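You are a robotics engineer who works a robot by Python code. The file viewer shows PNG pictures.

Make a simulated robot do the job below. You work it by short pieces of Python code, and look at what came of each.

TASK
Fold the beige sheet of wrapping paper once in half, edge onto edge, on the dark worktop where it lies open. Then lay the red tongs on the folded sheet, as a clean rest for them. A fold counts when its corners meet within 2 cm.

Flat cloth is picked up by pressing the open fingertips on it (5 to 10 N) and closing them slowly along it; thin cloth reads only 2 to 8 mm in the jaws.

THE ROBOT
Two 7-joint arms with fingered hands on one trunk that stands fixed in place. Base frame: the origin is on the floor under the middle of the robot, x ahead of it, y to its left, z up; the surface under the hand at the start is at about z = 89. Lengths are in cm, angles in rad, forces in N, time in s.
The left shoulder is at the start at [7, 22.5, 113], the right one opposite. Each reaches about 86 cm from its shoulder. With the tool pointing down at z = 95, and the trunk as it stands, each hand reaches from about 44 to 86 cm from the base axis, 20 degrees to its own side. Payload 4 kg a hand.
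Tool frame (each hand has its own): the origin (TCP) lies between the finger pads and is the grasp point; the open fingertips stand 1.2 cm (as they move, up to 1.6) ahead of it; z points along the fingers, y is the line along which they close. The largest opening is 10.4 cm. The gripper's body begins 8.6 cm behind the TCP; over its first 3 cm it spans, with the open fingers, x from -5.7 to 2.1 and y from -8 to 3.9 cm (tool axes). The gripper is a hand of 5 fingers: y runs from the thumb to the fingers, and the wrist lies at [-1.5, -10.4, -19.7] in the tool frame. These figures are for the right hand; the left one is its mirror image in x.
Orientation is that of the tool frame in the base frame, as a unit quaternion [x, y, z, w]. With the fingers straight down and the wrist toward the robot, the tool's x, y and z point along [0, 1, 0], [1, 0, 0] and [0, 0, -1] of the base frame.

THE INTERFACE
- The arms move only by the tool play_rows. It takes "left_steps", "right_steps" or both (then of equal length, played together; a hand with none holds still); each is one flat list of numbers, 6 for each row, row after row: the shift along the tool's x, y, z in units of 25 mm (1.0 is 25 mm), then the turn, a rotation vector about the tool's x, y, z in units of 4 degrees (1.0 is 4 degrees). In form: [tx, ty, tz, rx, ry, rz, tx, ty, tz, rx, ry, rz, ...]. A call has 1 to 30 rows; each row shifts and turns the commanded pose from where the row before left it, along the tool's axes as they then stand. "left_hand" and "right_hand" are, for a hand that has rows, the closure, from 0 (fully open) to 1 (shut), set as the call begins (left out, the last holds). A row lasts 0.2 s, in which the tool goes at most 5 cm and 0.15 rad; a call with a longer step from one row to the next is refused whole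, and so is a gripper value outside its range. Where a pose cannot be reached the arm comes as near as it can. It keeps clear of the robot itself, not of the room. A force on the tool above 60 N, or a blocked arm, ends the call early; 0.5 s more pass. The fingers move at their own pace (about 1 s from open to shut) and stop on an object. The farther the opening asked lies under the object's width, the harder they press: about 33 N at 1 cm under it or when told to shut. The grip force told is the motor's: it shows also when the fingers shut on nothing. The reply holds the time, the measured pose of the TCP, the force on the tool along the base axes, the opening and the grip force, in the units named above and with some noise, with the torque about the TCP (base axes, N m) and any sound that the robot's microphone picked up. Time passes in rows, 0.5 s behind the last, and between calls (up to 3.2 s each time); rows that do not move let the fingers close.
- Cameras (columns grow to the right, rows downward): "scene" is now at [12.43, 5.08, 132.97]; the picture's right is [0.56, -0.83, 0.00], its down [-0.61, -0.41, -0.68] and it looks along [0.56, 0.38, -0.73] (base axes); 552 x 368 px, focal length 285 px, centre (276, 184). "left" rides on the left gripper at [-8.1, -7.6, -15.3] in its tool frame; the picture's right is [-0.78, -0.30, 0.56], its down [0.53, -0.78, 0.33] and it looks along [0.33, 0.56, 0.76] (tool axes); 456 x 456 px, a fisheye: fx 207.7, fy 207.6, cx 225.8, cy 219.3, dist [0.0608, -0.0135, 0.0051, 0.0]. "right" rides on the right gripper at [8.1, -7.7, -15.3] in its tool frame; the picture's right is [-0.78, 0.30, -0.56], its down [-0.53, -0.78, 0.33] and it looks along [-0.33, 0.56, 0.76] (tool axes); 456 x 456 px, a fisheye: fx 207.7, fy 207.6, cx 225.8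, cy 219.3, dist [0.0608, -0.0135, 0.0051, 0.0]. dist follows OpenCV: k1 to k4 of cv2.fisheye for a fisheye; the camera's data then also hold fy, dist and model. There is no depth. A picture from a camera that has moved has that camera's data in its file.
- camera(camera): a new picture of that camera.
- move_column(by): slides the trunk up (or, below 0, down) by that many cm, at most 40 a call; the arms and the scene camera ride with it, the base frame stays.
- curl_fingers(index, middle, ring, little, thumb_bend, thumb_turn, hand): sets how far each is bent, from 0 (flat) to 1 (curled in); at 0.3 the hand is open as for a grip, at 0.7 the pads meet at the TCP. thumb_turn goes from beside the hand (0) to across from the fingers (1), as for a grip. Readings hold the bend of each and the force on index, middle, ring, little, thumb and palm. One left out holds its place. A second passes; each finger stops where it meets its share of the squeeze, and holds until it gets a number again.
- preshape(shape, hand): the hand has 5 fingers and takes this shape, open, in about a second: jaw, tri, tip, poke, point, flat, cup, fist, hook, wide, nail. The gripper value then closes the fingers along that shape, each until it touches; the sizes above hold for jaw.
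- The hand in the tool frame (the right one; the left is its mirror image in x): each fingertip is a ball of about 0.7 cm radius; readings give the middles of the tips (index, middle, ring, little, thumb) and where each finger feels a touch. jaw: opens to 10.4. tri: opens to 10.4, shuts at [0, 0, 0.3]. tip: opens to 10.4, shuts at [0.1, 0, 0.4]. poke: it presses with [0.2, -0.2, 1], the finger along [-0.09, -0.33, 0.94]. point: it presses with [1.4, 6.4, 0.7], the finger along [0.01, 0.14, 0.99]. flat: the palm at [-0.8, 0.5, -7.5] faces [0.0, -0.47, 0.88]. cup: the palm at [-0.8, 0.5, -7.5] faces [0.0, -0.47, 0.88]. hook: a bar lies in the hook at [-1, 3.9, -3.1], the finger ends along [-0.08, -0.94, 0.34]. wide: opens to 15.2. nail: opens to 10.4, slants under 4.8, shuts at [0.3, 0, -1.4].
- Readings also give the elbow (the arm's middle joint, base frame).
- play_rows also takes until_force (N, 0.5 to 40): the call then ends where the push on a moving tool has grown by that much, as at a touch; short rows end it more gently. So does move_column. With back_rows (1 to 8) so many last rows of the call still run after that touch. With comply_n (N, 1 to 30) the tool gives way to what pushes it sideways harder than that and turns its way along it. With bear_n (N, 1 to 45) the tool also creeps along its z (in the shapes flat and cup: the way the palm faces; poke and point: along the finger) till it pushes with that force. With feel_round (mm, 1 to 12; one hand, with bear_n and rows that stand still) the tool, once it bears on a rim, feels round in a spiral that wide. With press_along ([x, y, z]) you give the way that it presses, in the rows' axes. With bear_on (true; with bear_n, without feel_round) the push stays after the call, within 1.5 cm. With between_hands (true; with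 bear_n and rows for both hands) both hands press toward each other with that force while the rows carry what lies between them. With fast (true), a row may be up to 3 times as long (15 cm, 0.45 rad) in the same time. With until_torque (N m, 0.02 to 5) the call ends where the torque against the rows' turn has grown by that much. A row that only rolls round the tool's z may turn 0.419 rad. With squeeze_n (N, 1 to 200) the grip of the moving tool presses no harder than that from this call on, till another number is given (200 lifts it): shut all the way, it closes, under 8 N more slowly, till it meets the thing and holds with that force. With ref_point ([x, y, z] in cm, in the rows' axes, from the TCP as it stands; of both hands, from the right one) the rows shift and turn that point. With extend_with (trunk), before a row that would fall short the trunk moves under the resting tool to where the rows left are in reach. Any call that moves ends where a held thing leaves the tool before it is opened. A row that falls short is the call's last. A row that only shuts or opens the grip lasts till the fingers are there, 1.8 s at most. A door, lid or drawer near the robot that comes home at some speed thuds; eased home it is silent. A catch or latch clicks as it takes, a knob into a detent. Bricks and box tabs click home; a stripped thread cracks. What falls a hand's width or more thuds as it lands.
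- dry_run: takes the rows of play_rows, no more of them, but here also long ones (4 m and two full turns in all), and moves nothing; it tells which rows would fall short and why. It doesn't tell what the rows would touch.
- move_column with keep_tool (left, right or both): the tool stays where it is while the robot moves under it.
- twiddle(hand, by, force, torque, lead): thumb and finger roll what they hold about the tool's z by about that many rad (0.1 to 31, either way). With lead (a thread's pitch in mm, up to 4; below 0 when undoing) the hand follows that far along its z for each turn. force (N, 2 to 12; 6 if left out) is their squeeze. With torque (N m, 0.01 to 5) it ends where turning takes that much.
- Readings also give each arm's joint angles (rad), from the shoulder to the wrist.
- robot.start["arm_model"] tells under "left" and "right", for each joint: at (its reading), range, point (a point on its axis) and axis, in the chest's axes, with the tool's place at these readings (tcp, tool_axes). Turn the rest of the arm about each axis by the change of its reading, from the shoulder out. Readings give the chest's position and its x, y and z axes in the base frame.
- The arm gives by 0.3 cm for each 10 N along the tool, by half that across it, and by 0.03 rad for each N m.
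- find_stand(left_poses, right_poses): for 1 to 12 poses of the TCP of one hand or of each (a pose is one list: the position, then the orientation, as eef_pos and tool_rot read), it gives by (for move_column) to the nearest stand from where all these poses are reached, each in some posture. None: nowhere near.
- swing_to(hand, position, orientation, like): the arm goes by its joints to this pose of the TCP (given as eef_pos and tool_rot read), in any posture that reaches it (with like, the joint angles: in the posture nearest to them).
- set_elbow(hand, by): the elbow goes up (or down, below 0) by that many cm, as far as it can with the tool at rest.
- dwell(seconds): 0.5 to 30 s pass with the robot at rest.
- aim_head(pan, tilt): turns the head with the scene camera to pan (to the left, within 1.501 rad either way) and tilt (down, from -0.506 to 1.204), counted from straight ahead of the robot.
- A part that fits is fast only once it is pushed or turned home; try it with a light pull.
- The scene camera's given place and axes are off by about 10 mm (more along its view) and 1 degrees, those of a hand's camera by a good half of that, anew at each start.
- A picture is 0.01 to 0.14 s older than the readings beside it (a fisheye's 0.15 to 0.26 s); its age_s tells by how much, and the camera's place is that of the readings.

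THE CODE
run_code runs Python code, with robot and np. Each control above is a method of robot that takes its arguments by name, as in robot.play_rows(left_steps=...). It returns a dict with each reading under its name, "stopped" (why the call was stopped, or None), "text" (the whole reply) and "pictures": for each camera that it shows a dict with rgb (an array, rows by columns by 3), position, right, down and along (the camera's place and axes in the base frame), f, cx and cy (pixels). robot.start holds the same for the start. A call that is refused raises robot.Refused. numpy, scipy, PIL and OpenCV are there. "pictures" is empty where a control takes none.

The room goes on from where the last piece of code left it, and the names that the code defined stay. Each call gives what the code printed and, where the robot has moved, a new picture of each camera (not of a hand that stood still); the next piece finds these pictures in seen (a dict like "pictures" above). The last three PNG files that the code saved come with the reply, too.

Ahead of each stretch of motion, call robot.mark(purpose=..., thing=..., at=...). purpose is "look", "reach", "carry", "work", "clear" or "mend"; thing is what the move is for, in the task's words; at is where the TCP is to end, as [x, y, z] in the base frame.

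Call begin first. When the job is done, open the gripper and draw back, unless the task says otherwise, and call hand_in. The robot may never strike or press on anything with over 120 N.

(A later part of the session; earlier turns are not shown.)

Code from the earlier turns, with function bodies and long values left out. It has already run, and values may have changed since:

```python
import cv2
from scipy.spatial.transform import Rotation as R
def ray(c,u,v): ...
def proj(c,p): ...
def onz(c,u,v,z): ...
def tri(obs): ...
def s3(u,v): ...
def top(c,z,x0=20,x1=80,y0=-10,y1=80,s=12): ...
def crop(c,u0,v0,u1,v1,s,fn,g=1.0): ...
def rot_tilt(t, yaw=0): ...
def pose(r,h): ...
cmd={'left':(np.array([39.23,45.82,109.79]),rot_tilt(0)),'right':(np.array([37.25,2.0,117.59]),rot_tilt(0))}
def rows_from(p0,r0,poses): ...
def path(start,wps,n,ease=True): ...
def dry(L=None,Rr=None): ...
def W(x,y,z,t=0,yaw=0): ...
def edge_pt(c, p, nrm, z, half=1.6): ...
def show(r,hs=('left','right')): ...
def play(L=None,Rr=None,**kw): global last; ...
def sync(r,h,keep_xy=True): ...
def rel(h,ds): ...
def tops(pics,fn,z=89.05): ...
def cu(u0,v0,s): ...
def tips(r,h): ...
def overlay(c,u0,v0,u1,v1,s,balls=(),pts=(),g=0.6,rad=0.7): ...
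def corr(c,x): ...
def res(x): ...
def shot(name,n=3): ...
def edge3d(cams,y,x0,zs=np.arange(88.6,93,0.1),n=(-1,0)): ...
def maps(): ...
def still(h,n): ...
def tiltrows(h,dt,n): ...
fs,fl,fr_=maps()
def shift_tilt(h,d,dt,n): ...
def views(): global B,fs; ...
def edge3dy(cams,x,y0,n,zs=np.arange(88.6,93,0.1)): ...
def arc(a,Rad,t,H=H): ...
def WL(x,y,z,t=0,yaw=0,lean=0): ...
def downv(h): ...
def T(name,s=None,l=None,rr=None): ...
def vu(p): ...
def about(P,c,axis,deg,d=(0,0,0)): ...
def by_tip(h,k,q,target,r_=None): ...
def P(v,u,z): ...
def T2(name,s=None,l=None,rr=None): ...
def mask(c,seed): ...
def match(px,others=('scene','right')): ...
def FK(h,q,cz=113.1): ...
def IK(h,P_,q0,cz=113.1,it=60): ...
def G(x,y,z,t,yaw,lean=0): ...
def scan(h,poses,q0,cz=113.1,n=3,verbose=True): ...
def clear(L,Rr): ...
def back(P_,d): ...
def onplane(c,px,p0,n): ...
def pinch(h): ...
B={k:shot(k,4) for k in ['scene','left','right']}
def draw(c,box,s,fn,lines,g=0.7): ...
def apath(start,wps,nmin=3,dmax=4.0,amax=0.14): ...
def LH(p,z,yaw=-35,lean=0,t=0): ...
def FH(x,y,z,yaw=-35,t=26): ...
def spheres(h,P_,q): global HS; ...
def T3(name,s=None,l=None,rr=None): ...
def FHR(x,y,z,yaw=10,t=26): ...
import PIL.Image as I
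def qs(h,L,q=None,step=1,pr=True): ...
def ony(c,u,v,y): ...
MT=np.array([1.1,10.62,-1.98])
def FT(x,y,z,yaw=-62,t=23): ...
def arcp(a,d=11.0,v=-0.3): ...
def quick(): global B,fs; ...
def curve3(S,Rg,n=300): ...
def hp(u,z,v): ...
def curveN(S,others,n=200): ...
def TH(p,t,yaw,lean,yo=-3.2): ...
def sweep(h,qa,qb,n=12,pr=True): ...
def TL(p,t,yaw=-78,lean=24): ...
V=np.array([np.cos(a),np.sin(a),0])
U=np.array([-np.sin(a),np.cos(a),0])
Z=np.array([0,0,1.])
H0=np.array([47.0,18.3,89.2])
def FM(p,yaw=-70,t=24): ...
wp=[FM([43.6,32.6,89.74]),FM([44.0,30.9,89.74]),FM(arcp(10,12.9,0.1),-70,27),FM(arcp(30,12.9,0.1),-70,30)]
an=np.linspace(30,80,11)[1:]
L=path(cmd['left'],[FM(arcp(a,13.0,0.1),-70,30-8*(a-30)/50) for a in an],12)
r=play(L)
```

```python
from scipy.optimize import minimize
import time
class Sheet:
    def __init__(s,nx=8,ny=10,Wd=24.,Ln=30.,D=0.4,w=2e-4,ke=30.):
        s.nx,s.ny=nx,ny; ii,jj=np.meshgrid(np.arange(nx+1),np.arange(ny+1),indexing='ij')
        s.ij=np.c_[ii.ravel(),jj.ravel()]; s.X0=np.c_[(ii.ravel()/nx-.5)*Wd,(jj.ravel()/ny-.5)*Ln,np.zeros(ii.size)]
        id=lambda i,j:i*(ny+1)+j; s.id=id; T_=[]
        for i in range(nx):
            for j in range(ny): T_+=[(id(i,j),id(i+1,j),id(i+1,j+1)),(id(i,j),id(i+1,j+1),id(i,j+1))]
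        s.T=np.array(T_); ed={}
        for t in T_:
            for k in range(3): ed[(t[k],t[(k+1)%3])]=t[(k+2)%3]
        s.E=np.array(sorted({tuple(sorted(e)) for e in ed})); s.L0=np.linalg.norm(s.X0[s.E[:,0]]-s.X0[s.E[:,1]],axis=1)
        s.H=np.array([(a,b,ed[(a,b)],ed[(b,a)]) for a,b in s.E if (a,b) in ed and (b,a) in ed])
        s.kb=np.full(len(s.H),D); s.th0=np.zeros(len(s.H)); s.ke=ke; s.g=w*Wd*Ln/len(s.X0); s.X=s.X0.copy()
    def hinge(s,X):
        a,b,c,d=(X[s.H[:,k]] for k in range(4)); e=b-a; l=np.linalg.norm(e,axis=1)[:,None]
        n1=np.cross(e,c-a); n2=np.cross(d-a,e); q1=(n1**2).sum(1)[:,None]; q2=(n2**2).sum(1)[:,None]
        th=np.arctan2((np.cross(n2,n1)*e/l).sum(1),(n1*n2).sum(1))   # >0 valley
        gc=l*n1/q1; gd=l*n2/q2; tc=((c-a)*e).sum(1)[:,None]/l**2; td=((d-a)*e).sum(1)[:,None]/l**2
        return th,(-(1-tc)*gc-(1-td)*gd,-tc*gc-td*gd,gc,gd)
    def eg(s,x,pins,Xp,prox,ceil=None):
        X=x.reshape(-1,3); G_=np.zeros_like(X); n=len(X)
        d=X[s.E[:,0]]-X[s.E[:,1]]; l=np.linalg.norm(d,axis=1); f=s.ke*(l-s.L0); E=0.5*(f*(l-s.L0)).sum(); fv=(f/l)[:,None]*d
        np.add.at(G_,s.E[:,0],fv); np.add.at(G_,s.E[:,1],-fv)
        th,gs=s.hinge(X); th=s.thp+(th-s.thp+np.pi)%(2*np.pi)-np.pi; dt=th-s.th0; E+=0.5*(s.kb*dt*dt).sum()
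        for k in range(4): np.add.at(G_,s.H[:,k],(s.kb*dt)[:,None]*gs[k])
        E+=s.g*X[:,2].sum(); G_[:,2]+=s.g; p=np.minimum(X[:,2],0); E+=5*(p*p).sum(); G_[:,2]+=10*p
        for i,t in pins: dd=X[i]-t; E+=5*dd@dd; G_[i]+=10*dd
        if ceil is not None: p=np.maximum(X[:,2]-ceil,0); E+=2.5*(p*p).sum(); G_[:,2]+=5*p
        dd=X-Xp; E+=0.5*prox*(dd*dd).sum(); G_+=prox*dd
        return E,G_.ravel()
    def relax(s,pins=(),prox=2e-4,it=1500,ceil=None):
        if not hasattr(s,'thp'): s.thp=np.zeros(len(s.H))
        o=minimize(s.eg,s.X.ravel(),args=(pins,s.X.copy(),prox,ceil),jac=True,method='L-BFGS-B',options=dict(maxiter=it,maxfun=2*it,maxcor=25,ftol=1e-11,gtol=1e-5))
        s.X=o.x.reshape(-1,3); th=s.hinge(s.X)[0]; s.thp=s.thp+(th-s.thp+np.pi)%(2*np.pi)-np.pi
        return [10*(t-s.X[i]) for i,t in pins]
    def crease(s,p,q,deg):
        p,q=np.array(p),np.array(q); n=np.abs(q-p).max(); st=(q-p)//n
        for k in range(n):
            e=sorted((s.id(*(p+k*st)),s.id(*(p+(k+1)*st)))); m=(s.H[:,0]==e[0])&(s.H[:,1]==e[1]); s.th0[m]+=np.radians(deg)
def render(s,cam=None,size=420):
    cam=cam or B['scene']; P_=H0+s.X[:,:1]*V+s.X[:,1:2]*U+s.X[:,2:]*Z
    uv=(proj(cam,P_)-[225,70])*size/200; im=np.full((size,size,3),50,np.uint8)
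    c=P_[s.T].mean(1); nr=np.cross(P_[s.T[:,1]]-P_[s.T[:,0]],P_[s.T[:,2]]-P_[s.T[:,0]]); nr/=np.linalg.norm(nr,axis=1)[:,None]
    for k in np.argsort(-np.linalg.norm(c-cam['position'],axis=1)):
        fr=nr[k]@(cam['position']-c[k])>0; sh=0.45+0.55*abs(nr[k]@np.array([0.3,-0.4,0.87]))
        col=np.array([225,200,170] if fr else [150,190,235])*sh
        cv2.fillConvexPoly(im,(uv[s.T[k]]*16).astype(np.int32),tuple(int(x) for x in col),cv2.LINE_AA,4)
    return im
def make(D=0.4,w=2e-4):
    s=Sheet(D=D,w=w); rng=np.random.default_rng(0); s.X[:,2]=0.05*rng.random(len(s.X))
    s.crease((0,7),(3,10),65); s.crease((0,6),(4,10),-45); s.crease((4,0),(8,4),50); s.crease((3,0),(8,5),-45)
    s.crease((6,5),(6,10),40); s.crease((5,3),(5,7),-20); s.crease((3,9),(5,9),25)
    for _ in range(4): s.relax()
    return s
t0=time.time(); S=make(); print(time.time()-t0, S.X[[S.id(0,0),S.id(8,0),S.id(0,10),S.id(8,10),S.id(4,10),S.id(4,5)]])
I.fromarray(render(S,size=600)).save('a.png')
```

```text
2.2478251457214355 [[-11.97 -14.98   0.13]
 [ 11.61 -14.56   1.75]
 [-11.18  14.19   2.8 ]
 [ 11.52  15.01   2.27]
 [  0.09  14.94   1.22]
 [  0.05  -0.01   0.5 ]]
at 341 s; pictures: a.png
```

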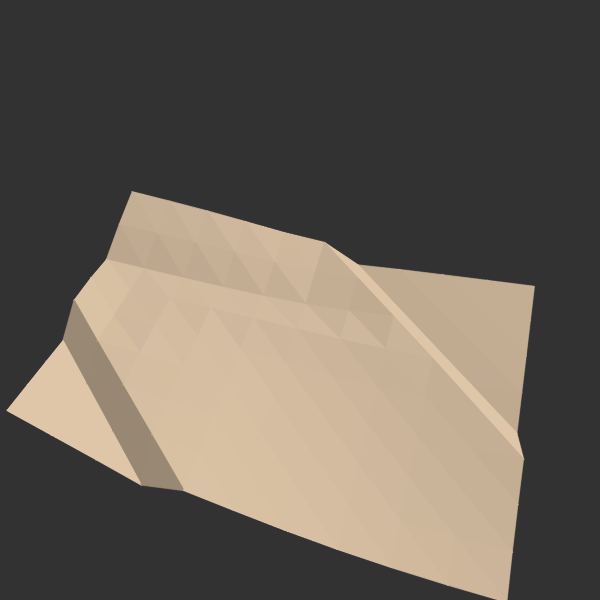

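```python
import copy
def carry(S0,nodes,d0=None,dmid=13.5,uend=-13.5,angs=np.r_[10:181:10],keep=(30,80,130,180),pinb=((2,0),(6,0)),vs=None):
    s=copy.deepcopy(S0); pb=[(s.id(*p),np.r_[s.X[s.id(*p)][:2],0]) for p in pinb]; s.relax(pb)
    st=[s.X[s.id(*p)].copy() for p in nodes]; ims=[]; out=[]
    for a in angs:
        pins=list(pb)
        for k,(p,x0) in enumerate(zip(nodes,st)):
            a0=np.degrees(np.arctan2(x0[2],x0[1])); dd=np.interp(a,[0,30,150,180],[np.hypot(x0[1],x0[2]),dmid,dmid,-uend]); aa=np.radians(a0+(177-a0)*a/180)
            v=x0[0] if vs is None else np.interp(a,[0,60],[x0[0],vs[k]])
            pins.append((s.id(*p),np.array([v,dd*np.cos(aa),dd*np.sin(aa)])))
        f=s.relax(pins,it=700)
        if a in keep:
            s.relax(pins); ims.append(render(s,size=340)); c=s.X[[s.id(0,10),s.id(4,10),s.id(8,10)]]
            print(a,'F',np.round(f[len(pb):],2).tolist(),'NL,mid,FL',np.round(c,1).tolist(),'max hinge',round(np.degrees(np.abs(s.thp-s.th0).max())))
    return s,np.hstack(ims)
t0=time.time()
s1,i1=carry(S,[(4,10)]); print(time.time()-t0)
s2,i2=carry(S,[(1,10),(7,10)])
I.fromarray(np.vstack([i1,i2])).save('a.png')
```

```text
30 F [[-0.19, -0.45, -0.22]] NL,mid,FL [[-10.7, 8.2, 9.9], [0.0, 11.3, 7.4], [11.2, 13.4, 5.6]] max hinge 35
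80 F [[-0.19, -0.17, -0.23]] NL,mid,FL [[-10.7, -1.7, 12.1], [0.0, 2.1, 13.4], [11.5, 4.5, 13.7]] max hinge 51
130 F [[-0.24, -0.09, -0.2]] NL,mid,FL [[-9.8, -9.5, 5.8], [0.0, -8.5, 10.5], [11.7, -7.5, 12.2]] max hinge 53
180 F [[-0.36, 0.05, -0.21]] NL,mid,FL [[-10.6, -10.9, -0.0], [0.0, -13.5, 0.7], [11.9, -13.5, -0.0]] max hinge 65
11.717993974685669
30 F [[-0.15, -0.11, -0.03], [0.0, -0.23, -0.1]] NL,mid,FL [[-11.2, 10.1, 8.6], [-0.1, 12.7, 6.9], [11.6, 11.2, 7.6]] max hinge 34
80 F [[-0.16, -0.04, -0.08], [0.05, -0.12, -0.11]] NL,mid,FL [[-11.2, 0.5, 13.1], [-0.1, 3.5, 14.1], [11.6, 1.9, 13.4]] max hinge 41
130 F [[-0.25, 0.04, -0.11], [0.07, -0.12, -0.12]] NL,mid,FL [[-11.1, -9.2, 9.2], [-0.1, -8.1, 12.3], [11.6, -8.7, 10.2]] max hinge 59
180 F [[-0.33, 0.01, -0.16], [-0.1, 0.06, -0.07]] NL,mid,FL [[-11.2, -12.8, -0.0], [0.1, -14.6, 1.8], [11.6, -13.2, 0.3]] max hinge 69
at 341 s; pictures: a.png
```

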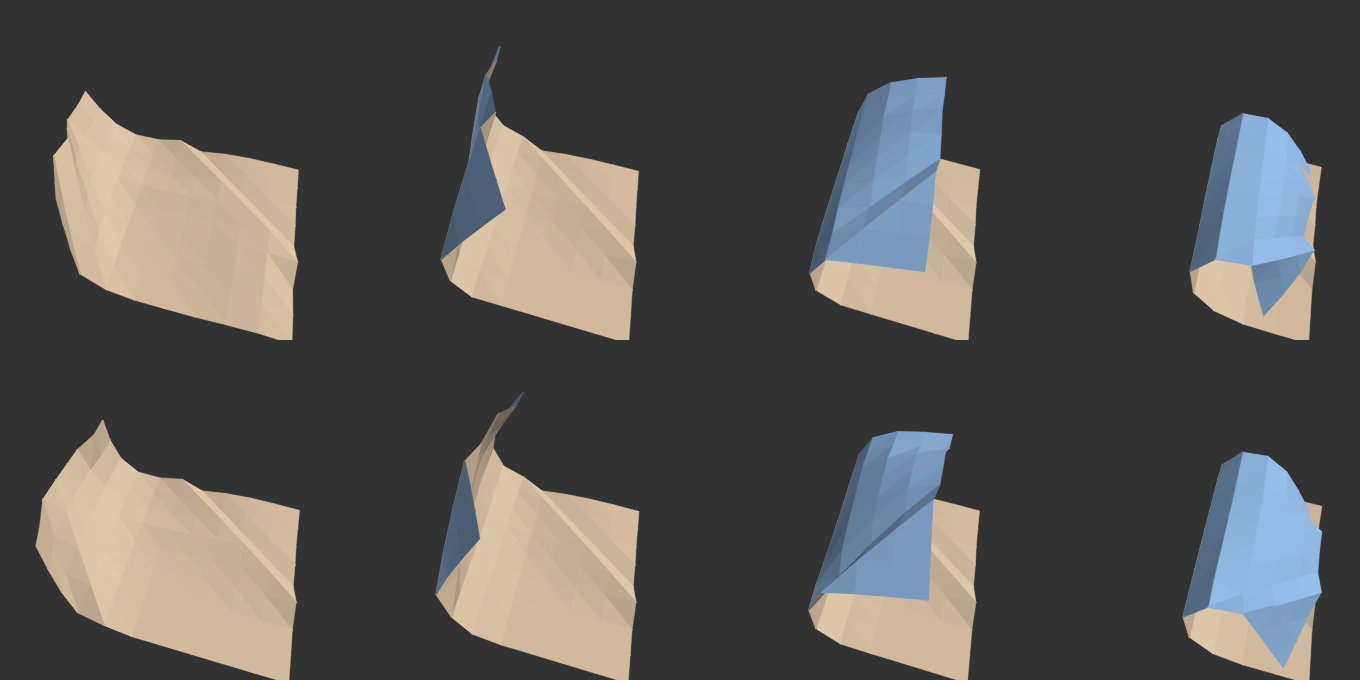

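```python
La=path(cmd['left'],[FM(arcp(55,13.3,0.1),-70,24),FM(arcp(30,14.5,0.1),-68,22),FM(arcp(20,19.5,-0.3),-60,10)],11)
Hl=WL(42.3,38.5,98.5,0,13,-20)
Lb=apath(La[-1],[WL(40,43,98.5,-12,-30,-5),Hl],6,dmax=3.5)
o=qs('left',La+Lb,step=2)
def FR_(p,yaw=75,t=22): 
    q=rot_tilt(t,yaw); return (np.array(p,float)-q.apply(MT*[-1,1,1]),q)
Hr=FR_([49.8,2.0,96.5],75,18)
R0=(pose(r,'right')[0]+[0,0,-0.2],cmd['right'][1])
Rb=path(R0,[(R0[0]+[0,-1,4],R0[1]),Hr],len(Lb))
qs('right',Rb,step=3); clear(Lb,Rb); print(len(La),len(Lb))
print(max((b[1]*a_[1].inv()).magnitude() for a_,b in zip([R0]+Rb,Rb)))
```

```text
[ 1.4   1.6  -1.46  1.96  2.49 -0.94 -1.21] 0.0 0.37
   [ 1.43  1.64 -1.54  1.9   2.58 -0.99 -1.36] 0.0 0.28
   [ 1.56  1.68 -1.74  1.82  2.6  -1.05 -1.48] 0.0 0.26
   [ 1.68  1.74 -1.85  1.79  2.53 -1.1  -1.47] 0.0 0.33
   [ 1.67  1.81 -1.78  1.81  2.4  -1.14 -1.34] 0.0 0.46
   [ 1.67  1.85 -1.7   1.85  2.29 -1.17 -1.22] 0.0 0.57
   [ 1.65  1.81 -1.61  1.87  2.16 -1.22 -1.  ] 0.0 0.64
   [ 1.65  1.73 -1.5   1.88  2.02 -1.32 -0.7 ] 0.0 0.63
   [ 1.67  1.65 -1.44  1.88  1.91 -1.41 -0.41] 0.0 0.6
   [ 1.67  1.63 -1.41  1.92  1.8  -1.4  -0.15] 0.0 0.59
   [ 1.67  1.66 -1.42  2.    1.72 -1.3   0.13] 0.0 0.52
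   [ 1.66  1.72 -1.43  2.09  1.64 -1.17  0.43] 0.0 0.42
   [ 1.65  1.78 -1.45  2.18  1.54 -1.06  0.71] 0.0 0.33
   [ 1.65  1.79 -1.46  2.22  1.49 -1.02  0.81] 0.0 0.3
   [ 1.67  0.56 -1.85  1.98 -2.17  0.67 -1.49] 0.0 0.53
   [ 1.75  0.6  -1.84  2.01 -2.06  0.67 -1.56] 0.0 0.5
   [ 1.78  0.68 -1.89  2.04 -2.02  0.57 -1.77] 0.0 0.47
   [ 1.87  0.77 -2.04  2.06 -1.82  0.36 -2.31] 0.0 0.45
   [ 1.34  0.94 -1.44  2.05 -1.54  0.65 -3.  ] 5.23 0.0
   [ 0.96  0.88 -0.96  2.03 -1.55  0.92 -3.  ] 12.48 0.0
gap between the arms: [29.5, 29.3, 29.4, 29.8, 30.4, 31.2, 32.2, 33.3, 34.0, 34.9, 35.8, 36.8, 38.0, 39.0, 39.9] 
lowest non-tip part: 91.8
11 15
0.1400900681076328
at 341 s; pictures: none, as the robot has not moved
```

```python
for t in (8,15,22):
    for yaw in (30,42,54,64):
        Pp=FR_([50.5,5.8,89.8],yaw,t); Hr=(Pp[0]+[0,-2,6],Pp[1])
        Rb=path(R0,[(R0[0]+[0,-1,4],R0[1]),Hr],10)+path(Hr,[Pp],3)
        o=qs('right',Rb,pr=False)
        loc=np.array([[1.15,9.56,-2.45],[-1.1,10.57,-1.95],[-3.2,9.78,-2.4],[-5.47,7.47,-3.6],[3.98,5.6,-4.68]])
        tp=Pp[0]+Pp[1].apply(loc)-H0
        print(t,yaw,np.round(o[-1][0],2),'e',round(max(x[1] for x in o),1),'m',round(min(x[2] for x in o),2),'min q6',round(min(x[0][5] for x in o),2),'vuz',np.round(np.c_[tp@V,tp@U,tp[:,2]],1)[[0,1,2,4]].tolist())
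```

```text
8 30 [ 1.75  0.41 -2.02  2.31 -2.56  1.16 -1.42] e 0.0 m 0.13 min q6 0.67 vuz [[-1.2, -11.1, 0.9], [0.4, -13.0, 0.6], [0.2, -15.2, 0.9], [-6.1, -9.6, 2.6]]
8 42 [ 1.71  0.59 -1.99  2.29 -2.54  0.92 -1.76] e 0.0 m 0.16 min q6 0.67 vuz [[-1.6, -11.5, 0.9], [0.4, -13.0, 0.6], [0.7, -15.2, 0.9], [-6.6, -11.1, 2.6]]
8 54 [ 1.75  0.69 -2.04  2.21 -2.37  0.63 -2.12] e 0.0 m 0.25 min q6 0.6 vuz [[-1.8, -12.0, 0.9], [0.5, -13.0, 0.6], [1.2, -15.1, 0.9], [-6.9, -12.6, 2.6]]
8 64 [ 1.88  0.67 -2.18  2.11 -2.07  0.36 -2.5 ] e 0.0 m 0.2 min q6 0.34 vuz [[-2.0, -12.4, 0.9], [0.5, -13.0, 0.6], [1.5, -15.0, 0.9], [-6.8, -13.9, 2.6]]
15 30 [ 1.65  0.42 -2.05  2.33 -2.81  1.23 -1.36] e 0.0 m 0.05 min q6 0.67 vuz [[-1.3, -11.1, 0.8], [0.4, -13.0, 0.6], [0.2, -15.2, 0.8], [-6.3, -9.7, 1.9]]
15 42 [ 1.17  0.7  -1.56  2.31 -2.72  1.06 -2.07] e 0.0 m 0.12 min q6 0.67 vuz [[-1.6, -11.5, 0.8], [0.4, -13.0, 0.6], [0.7, -15.3, 0.8], [-6.8, -11.2, 1.9]]
15 54 [ 1.44  0.79 -1.8   2.23 -2.55  0.67 -2.2 ] e 0.0 m 0.22 min q6 0.55 vuz [[-1.8, -12.0, 0.8], [0.5, -13.0, 0.6], [1.1, -15.2, 0.8], [-7.0, -12.7, 1.9]]
15 64 [ 1.68  0.77 -2.05  2.11 -2.3   0.34 -2.45] e 0.0 m 0.34 min q6 0.27 vuz [[-2.0, -12.4, 0.8], [0.5, -13.0, 0.6], [1.5, -15.0, 0.8], [-7.0, -14.0, 1.9]]
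22 30 [ 1.74  0.31 -2.26  2.34 -2.86  1.28 -1.08] e 7.1 m 0.0 min q6 0.67 vuz [[-1.3, -11.1, 0.6], [0.5, -13.0, 0.6], [0.2, -15.3, 0.7], [-6.4, -9.7, 1.2]]
22 42 [ 0.45  0.55 -0.91  2.31 -2.84  1.1  -2.64] e 0.0 m 0.02 min q6 0.67 vuz [[-1.6, -11.5, 0.6], [0.5, -13.0, 0.6], [0.7, -15.3, 0.7], [-6.9, -11.2, 1.2]]
22 54 [ 0.88  0.81 -1.28  2.22 -2.57  0.72 -2.56] e 0.0 m 0.21 min q6 0.57 vuz [[-1.9, -12.0, 0.6], [0.5, -13.0, 0.6], [1.1, -15.2, 0.7], [-7.1, -12.8, 1.2]]
22 64 [ 1.47  0.84 -1.92  2.1  -2.51  0.29 -2.39] e 0.0 m 0.34 min q6 0.2 vuz [[-2.0, -12.4, 0.6], [0.5, -13.0, 0.6], [1.5, -15.0, 0.7], [-7.0, -14.1, 1.2]]
at 341 s; pictures: none, as the robot has not moved
```

```python
Pp=WL(48.9,5.6,90.2,0,45,26); Hr=(Pp[0]+[0,-0.5,5],Pp[1])
Rb=path(R0,[(R0[0]+[0,-0.5,3.5],R0[1]),Hr],len(Lb))
qs('right',Rb+[Pp],step=4); print(dry(La)[:60])
robot.mark(purpose='mend',thing='wrapping paper',at=[float(v) for v in Hl[0]])
r=play(La); print(r['stopped'])
cmd['right']=R0
r=play(Lb,Rb,right_hand=0.0); print(r['stopped'])
r=robot.curl_fingers(index=0.16,middle=1.0,ring=1.0,little=1.0,thumb_bend=0.02,thumb_turn=0.97,hand='left')
show(r); print(r['left_bend'],r['left_joint angles'],r['right_joint angles'])
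for h in ('left','right'): cmd[h]=(pose(r,h)[0],cmd[h][1])
views()
```

```text
[ 1.66  0.55 -1.85  1.98 -2.2   0.66 -1.48] 0.0 0.54
   [ 1.72  0.57 -1.84  1.99 -2.1   0.68 -1.52] 0.0 0.52
   [ 1.79  0.57 -1.86  1.95 -1.89  0.61 -1.76] 0.0 0.56
   [ 1.79  0.54 -1.83  1.82 -1.44  0.6  -2.42] 0.0 0.59
   [ 1.68  0.5  -1.84  1.75 -1.42  0.57 -2.6 ] 0.0 0.4
every row is in reach
left fingertips at the last pose, as n
None
None
t 351.1 stopped None
left pos [42.25 38.34 98.57] cmd [42.3 38.5 98.5] roterr deg [-0.1   0.16 -0.33] F [-0.6, 0.4, -0.7] M [0.01, -0.02, -0.03] w 11.0 gf 0.0
   ff [0.0, 0.0, 0.1, 0.0, 0.0, 0.0] tips [[-0.83, 7.81, -0.8], [1.12, 5.61, 0.84], [3.32, 5.05, 0.31], [5.94, 3.95, -1.38], [-8.6, -1.6, -3.29]] elbow [1.47, 55.0, 113.54]
right pos [48.81  5.21 94.88] cmd [48.9  5.1 95.2] roterr deg [-0.17  0.07  0.28] F [0.4, 0.5, 0.2] M [0.03, 0.02, -0.03] w 9.26 gf 0.0
   ff [0.0, 0.0, 0.0, 0.0, 0.1, 0.0] tips [[-0.02, 5.84, 0.16], [-0.88, -0.28, -4.67], [-2.51, -0.72, -5.54], [-3.65, -0.8, -6.19], [-0.08, -6.03, 0.14]] elbow [35.98, -37.54, 116.02]
[0.15, 0.31, 0.35, 0.44, 0.06, 0.3] [1.25, 1.813, -1.098, 2.215, 1.553, -0.951, 0.815] [1.752, 0.529, -1.766, 1.773, -1.328, 0.677, -2.616]
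at 354 s; pictures: scene, right, left, a.png, b.png, c.png
```

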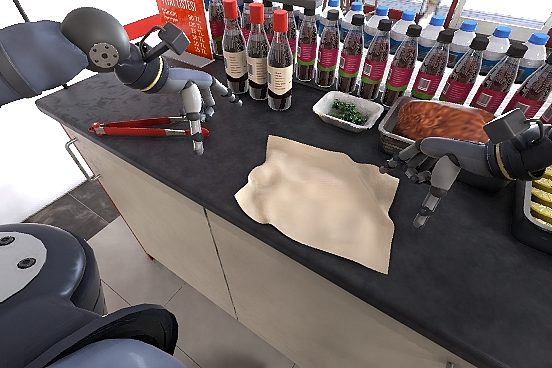

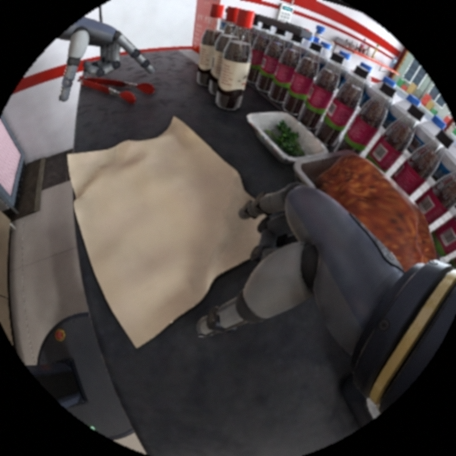

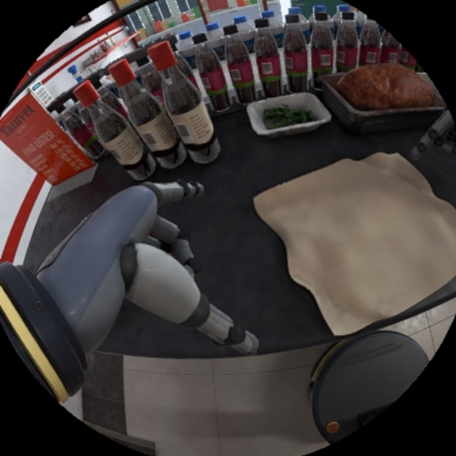

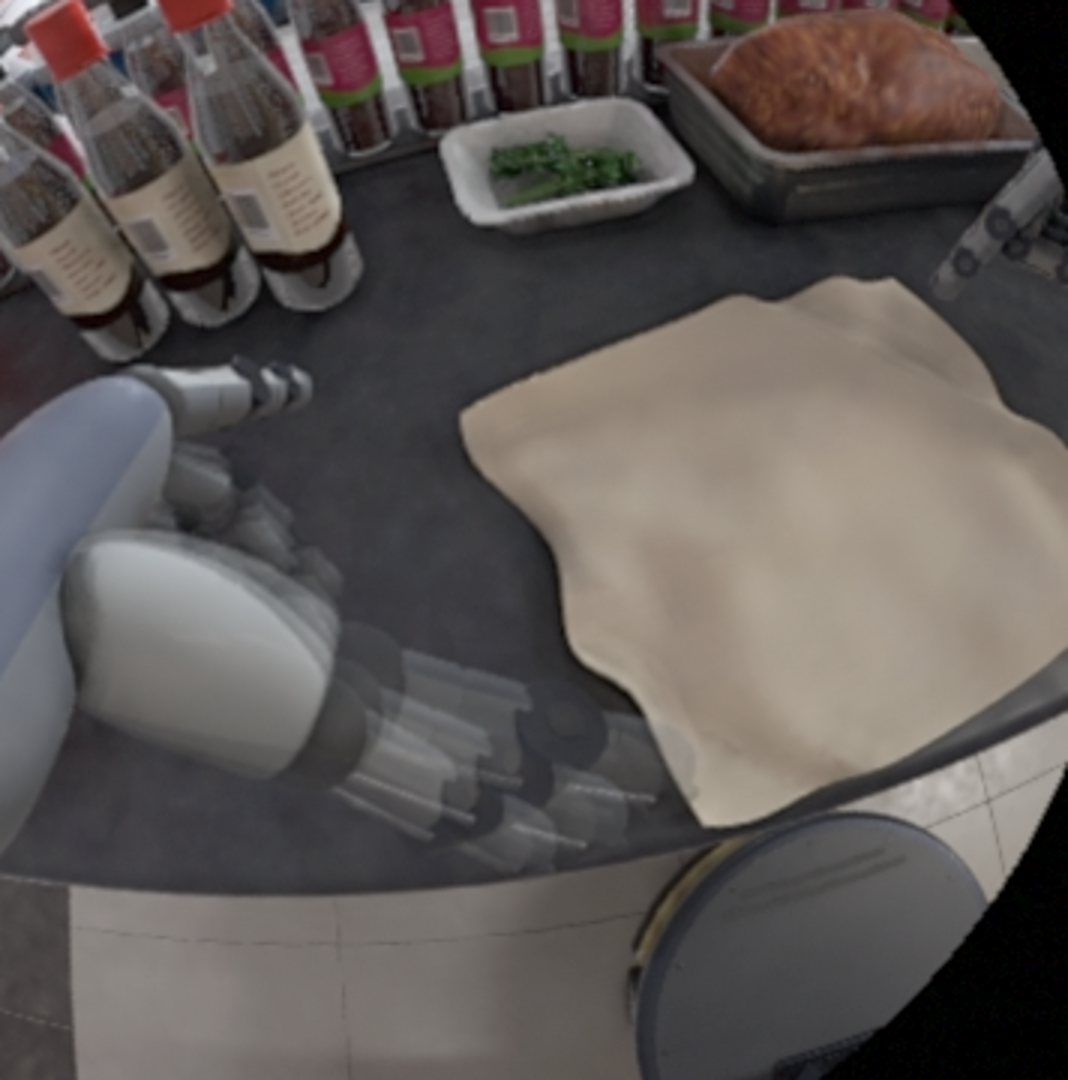

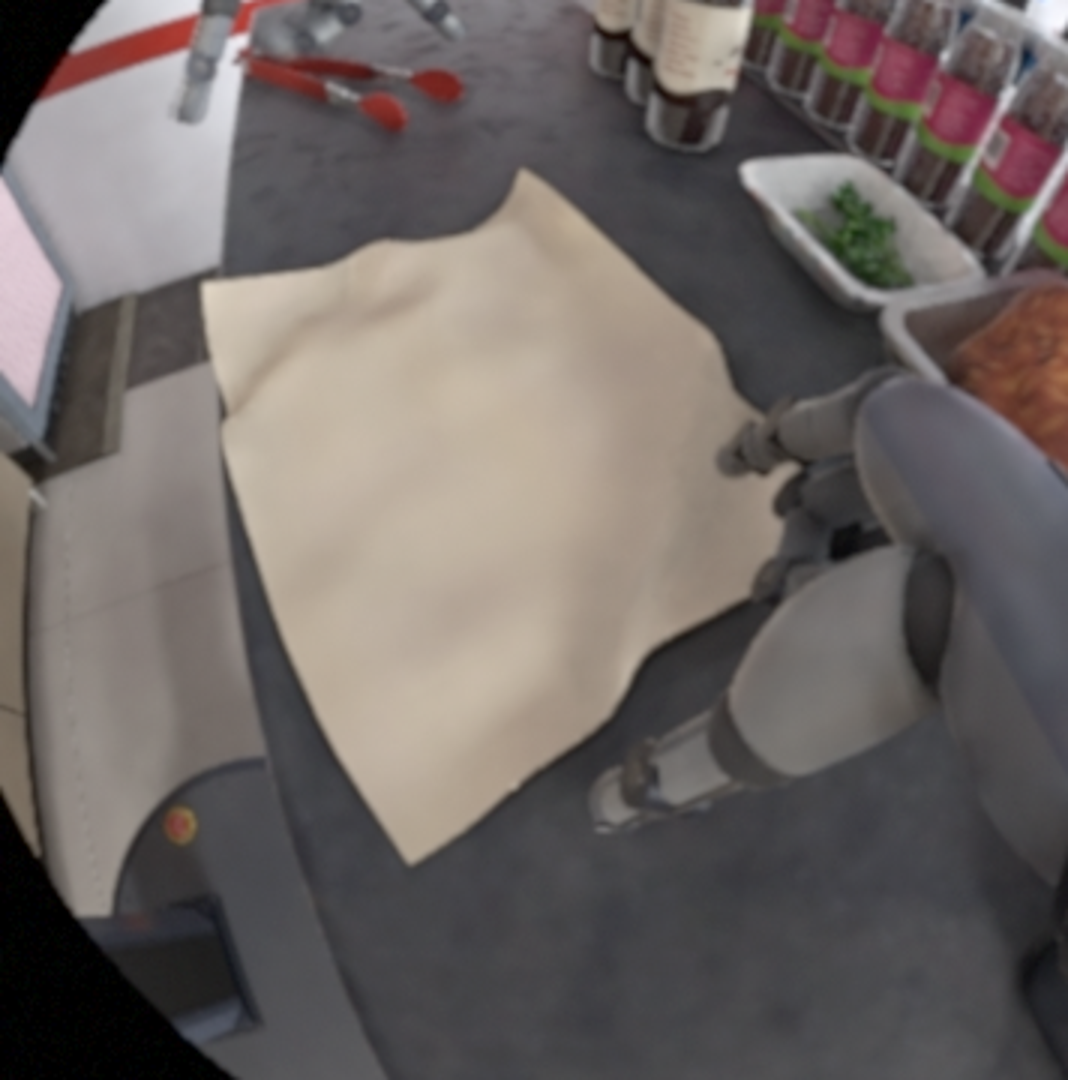

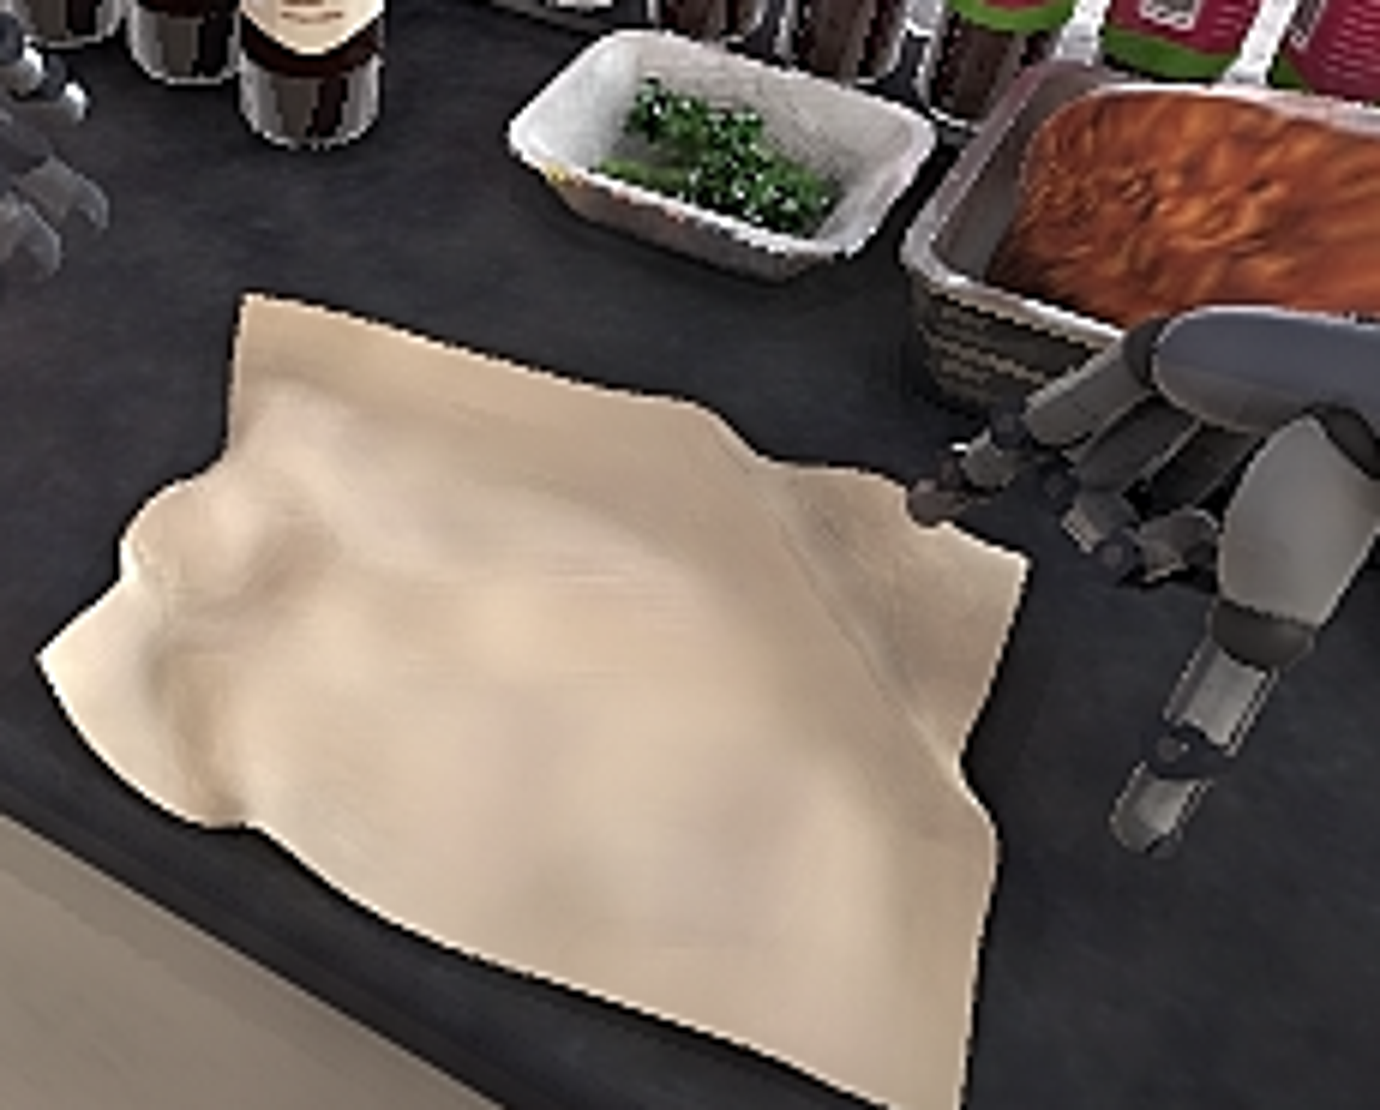

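```python
def vuz(p): p=np.asarray(p)-H0; return np.round(np.c_[p@V,p@U,p[...,2]] if p.ndim>1 else [p@V,p@U,p[2]],1)
ER=curveN([(975,725),(960,770),(980,800),(997,835),(990,920),(975,1020),(962,1128)],
   [(B['right'],fr_,[(755,595),(700,625),(645,660),(628,690),(612,715),(565,752),(520,785),(465,825),(411,865)])])
print(vuz(ER)); zl=fl
FR=T3('FR',s=(1028,562),l=(893,280)); print(vuz(FR))
EL=curveN([(243,295),(238,360),(230,420),(218,462),(185,480),(150,502),(122,545),(120,582),(80,620),(38,657)],
   [(B['right'],fr_,[(522,168),(505,200),(480,228),(440,238),(385,240),(355,252),(325,267),(260,275),(201,283)]),
    (B['left'],fl,[(461,415),(468,450),(500,487),(540,530),(557,570),(565,630),(585,662),(625,688),(660,745),(703,825)])])
print(vuz(EL))
```

```text
(975, 725) [50.1  5.6 89.5] [0.]
(960, 770) [48.5  5.4 89.1] [0.1]
(980, 800) [47.1  4.6 89.9] [0.1]
(997, 835) [45.9  3.8 90.2] [0.2]
(990, 920) [43.1  3.  90.1] [0.]
(975, 1020) [40.2  2.4 89.7] [0.2]
(962, 1128) [37.4  1.6 89.2] [0.]
[[  0.  -13.1   0.3]
 [ -1.5 -12.9  -0.1]
 [ -3.1 -13.4   0.7]
 [ -4.5 -13.9   1. ]
 [ -7.4 -13.9   0.9]
 [-10.3 -13.9   0.5]
 [-13.3 -14.    0. ]]
FR [58.5  6.4 88.9] err 0.1
[  8.4 -14.3  -0.3]
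(243, 295) [52.6 34.3 92.1] [1.3 1.1]
(238, 360) [51.5 33.8 90. ] [0.4 0.6]
(230, 420) [49.2 32.6 89.4] [0.2 0.1]
(218, 462) [46.9 31.5 89.6] [2.2 1. ]
(185, 480) [44.9 31.5 90.4] [1.1 0.3]
(150, 502) [43.2 31.7 90.6] [0.2 0.2]
(122, 545) [41.1 31.2 90.6] [0.4 0.4]
(120, 582) [39.2 29.8 91.4] [0.8 0.5]
(80, 620) [36.6 29.1 92.5] [0.4 0.3]
(38, 657) [34.2 28.7 93.3] [0.4 1.2]
[[  9.2  14.2   2.9]
 [  8.   14.1   0.8]
 [  5.4  13.4   0.2]
 [  3.   12.9   0.4]
 [  1.1  13.3   1.2]
 [ -0.6  13.9   1.4]
 [ -2.7  14.    1.4]
 [ -4.9  13.    2.2]
 [ -7.6  13.    3.3]
 [-10.   13.1   4.1]]
at 354 s; pictures: none, as the robot has not moved
```

```python
def hp(v,u,z): return H0+v*V+u*U+z*Z
Rq=WL(0,0,0,10,45,34)[1]
Pp=(hp(-4.6,-12.75,0.75)-Rq.apply([0,-1.0,0.4]),Rq)
Rr=path(cmd['right'],[(Pp[0]+[0,0,2.5],Rq),(Pp[0]+[0,0,0.15],Rq)],7)
qs('right',Rr,step=4)
d=robot.dry_run(left_steps=[0]*6); print(d['text'])
```

```text
[ 1.74  0.56 -1.78  1.82 -1.37  0.62 -2.56] 0.0 0.44
   [ 1.69  0.64 -1.86  1.95 -1.64  0.37 -2.31] 0.0 0.56
   [ 1.65  0.64 -1.88  1.94 -1.69  0.34 -2.29] 0.0 0.57
every row is in reach
left fingertips at the last pose, as now bent (base frame): [[49.9, 39.6, 99.5], [40.8, 41.0, 103.6], [40.3, 42.5, 103.6], [39.6, 44.2, 103.4], [34.9, 36.1, 99.2]]
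at 356 s; pictures: scene
```

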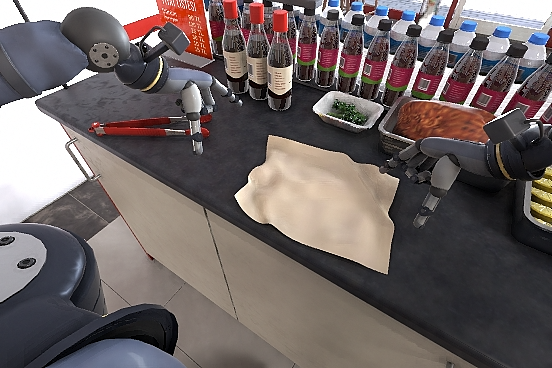

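```python
li=cmd['left'][1].inv().apply(np.array([49.9,39.6,99.5])-cmd['left'][0]); lt=cmd['left'][1].inv().apply(np.array([34.9,36.1,99.2])-cmd['left'][0]); print(li,lt)
def TW(v,u,z,lean=22,skew=0,dz=0):
    """left two-tip pose: middle of the tips at (v,u,z); skew turns the far tip to +u; dz = far tip higher than the near one"""
    q=WL(0,0,0,0,13.5+skew,-lean)[1]; d=q.apply(li-lt); n=np.linalg.norm(d)
    want=R.from_euler('z',skew,degrees=True).apply(V)*np.sqrt(n*n-dz*dz)+dz*Z
    q=R.align_vectors([want],[d])[0]*q
    return (hp(v,u,z)-q.apply((li+lt)/2),q)
S0=TW(0.45,16.3,0.75,22,5,-0.18)
Lland=TW(-2.2,-12.3,1.1,22,0,-0.18)
n=10
L=path(cmd['left'],[TW(0.4,17.5,4,22,4,0),S0],n); Rr=path(cmd['right'],[(Pp[0]+[0,0,3.5],Rq),(Pp[0]+[0,0,0.15],Rq)],n)
qs('left',L+[TW(0,13*np.cos(a),13*np.sin(a)+0.7,22) for a in np.radians(np.arange(10,180,15))]+[Lland],step=4)
clear([TW(-2,13*np.cos(a),13*np.sin(a)+0.7,22) for a in np.radians(np.arange(120,180,10))]+[Lland]*2,[Pp]*8)
print(dry(L,Rr)[:60])
robot.mark(purpose='reach',thing='wrapping paper',at=[float(v) for v in S0[0]])
r=play(L,Rr,right_hand=0.88,squeeze_n=200); print(r['stopped'],tips(r,'right')[[0,4]])
r=play(None,[cmd['right']]*4,bear_n=9,bear_on=True,press_along=[float(x) for x in cmd['right'][1].inv().apply([0,0,-1])])
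show(r); print(vuz(tips(r,'right')[[0,4]])); print(vuz(tips(r,'left')))
quick()
```

```text
[-0.78  7.74 -0.71] [-0.71 -7.67 -0.41]
   [ 1.24  1.81 -1.11  2.23  1.52 -0.94  0.85] 0.0 0.29
   [ 1.18  1.78 -1.2   2.27  1.34 -0.84  1.04] 0.0 0.24
   [ 1.13  1.72 -1.28  2.29  1.13 -0.79  1.23] 0.0 0.22
   [ 1.28  1.54 -1.1   2.34  1.28 -1.1   1.24] 0.0 0.18
   [ 1.43  1.04 -1.07  2.3   1.18 -1.5   1.56] 0.0 0.22
   [ 1.32  0.73 -1.27  2.21  0.83 -1.51  1.76] 0.0 0.3
   [ 1.24  0.73 -1.33  2.27  0.72 -1.49  1.83] 0.0 0.25
gap between the arms: [6.0, 3.8, 1.6, -0.5, -0.8, -0.1, 0.2, 0.2] 
lowest non-tip part: 91.2
every row is in reach
left fingertips at the last pose, as n
None [[47.09  6.32 90.41]
 [45.18  4.5  90.  ]]
t 362.0 stopped None
left pos [43.29 34.53 89.09] cmd [43.42 34.69 89.15] roterr deg [-0.04 -0.35 -0.36] F [-0.2, 0.0, 0.5] M [-0.02, 0.01, 0.04] w 14.02 gf 0.2
   ff [0.0, 0.1, 0.0, 0.0, 0.0, 0.0] tips [[-0.78, 7.73, -0.74], [1.06, -0.68, -5.82], [2.49, -0.86, -6.3], [4.12, -1.07, -6.68], [-0.54, -7.64, -0.65]] elbow [4.88, 55.5, 113.59]
right pos [46.25  5.29 90.19] cmd [46.38  5.25 90.57] roterr deg [0.34 0.18 0.21] F [-0.6, -2.9, 10.5] M [-0.11, 0.13, 0.03] w 1.15 gf 0.0
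   ff [0.0, 0.0, 0.0, 0.0, 10.2, 0.0] tips [[0.16, 1.3, 0.4], [-0.92, -0.45, -4.68], [-2.51, -0.72, -5.54], [-3.81, -0.77, -6.23], [0.26, -1.25, 0.31]] elbow [34.54, -40.7, 112.8]
[[ -2.7 -11.6   0.9]
 [ -5.  -12.7   0.7]]
[[ 7.9 16.8  0.7]
 [-0.6 19.8  4.9]
 [-0.9 21.3  4.8]
 [-1.3 22.9  4.5]
 [-7.4 15.8  0.9]]
at 362 s; pictures: scene, right, left, a.png, b.png, c.png
```

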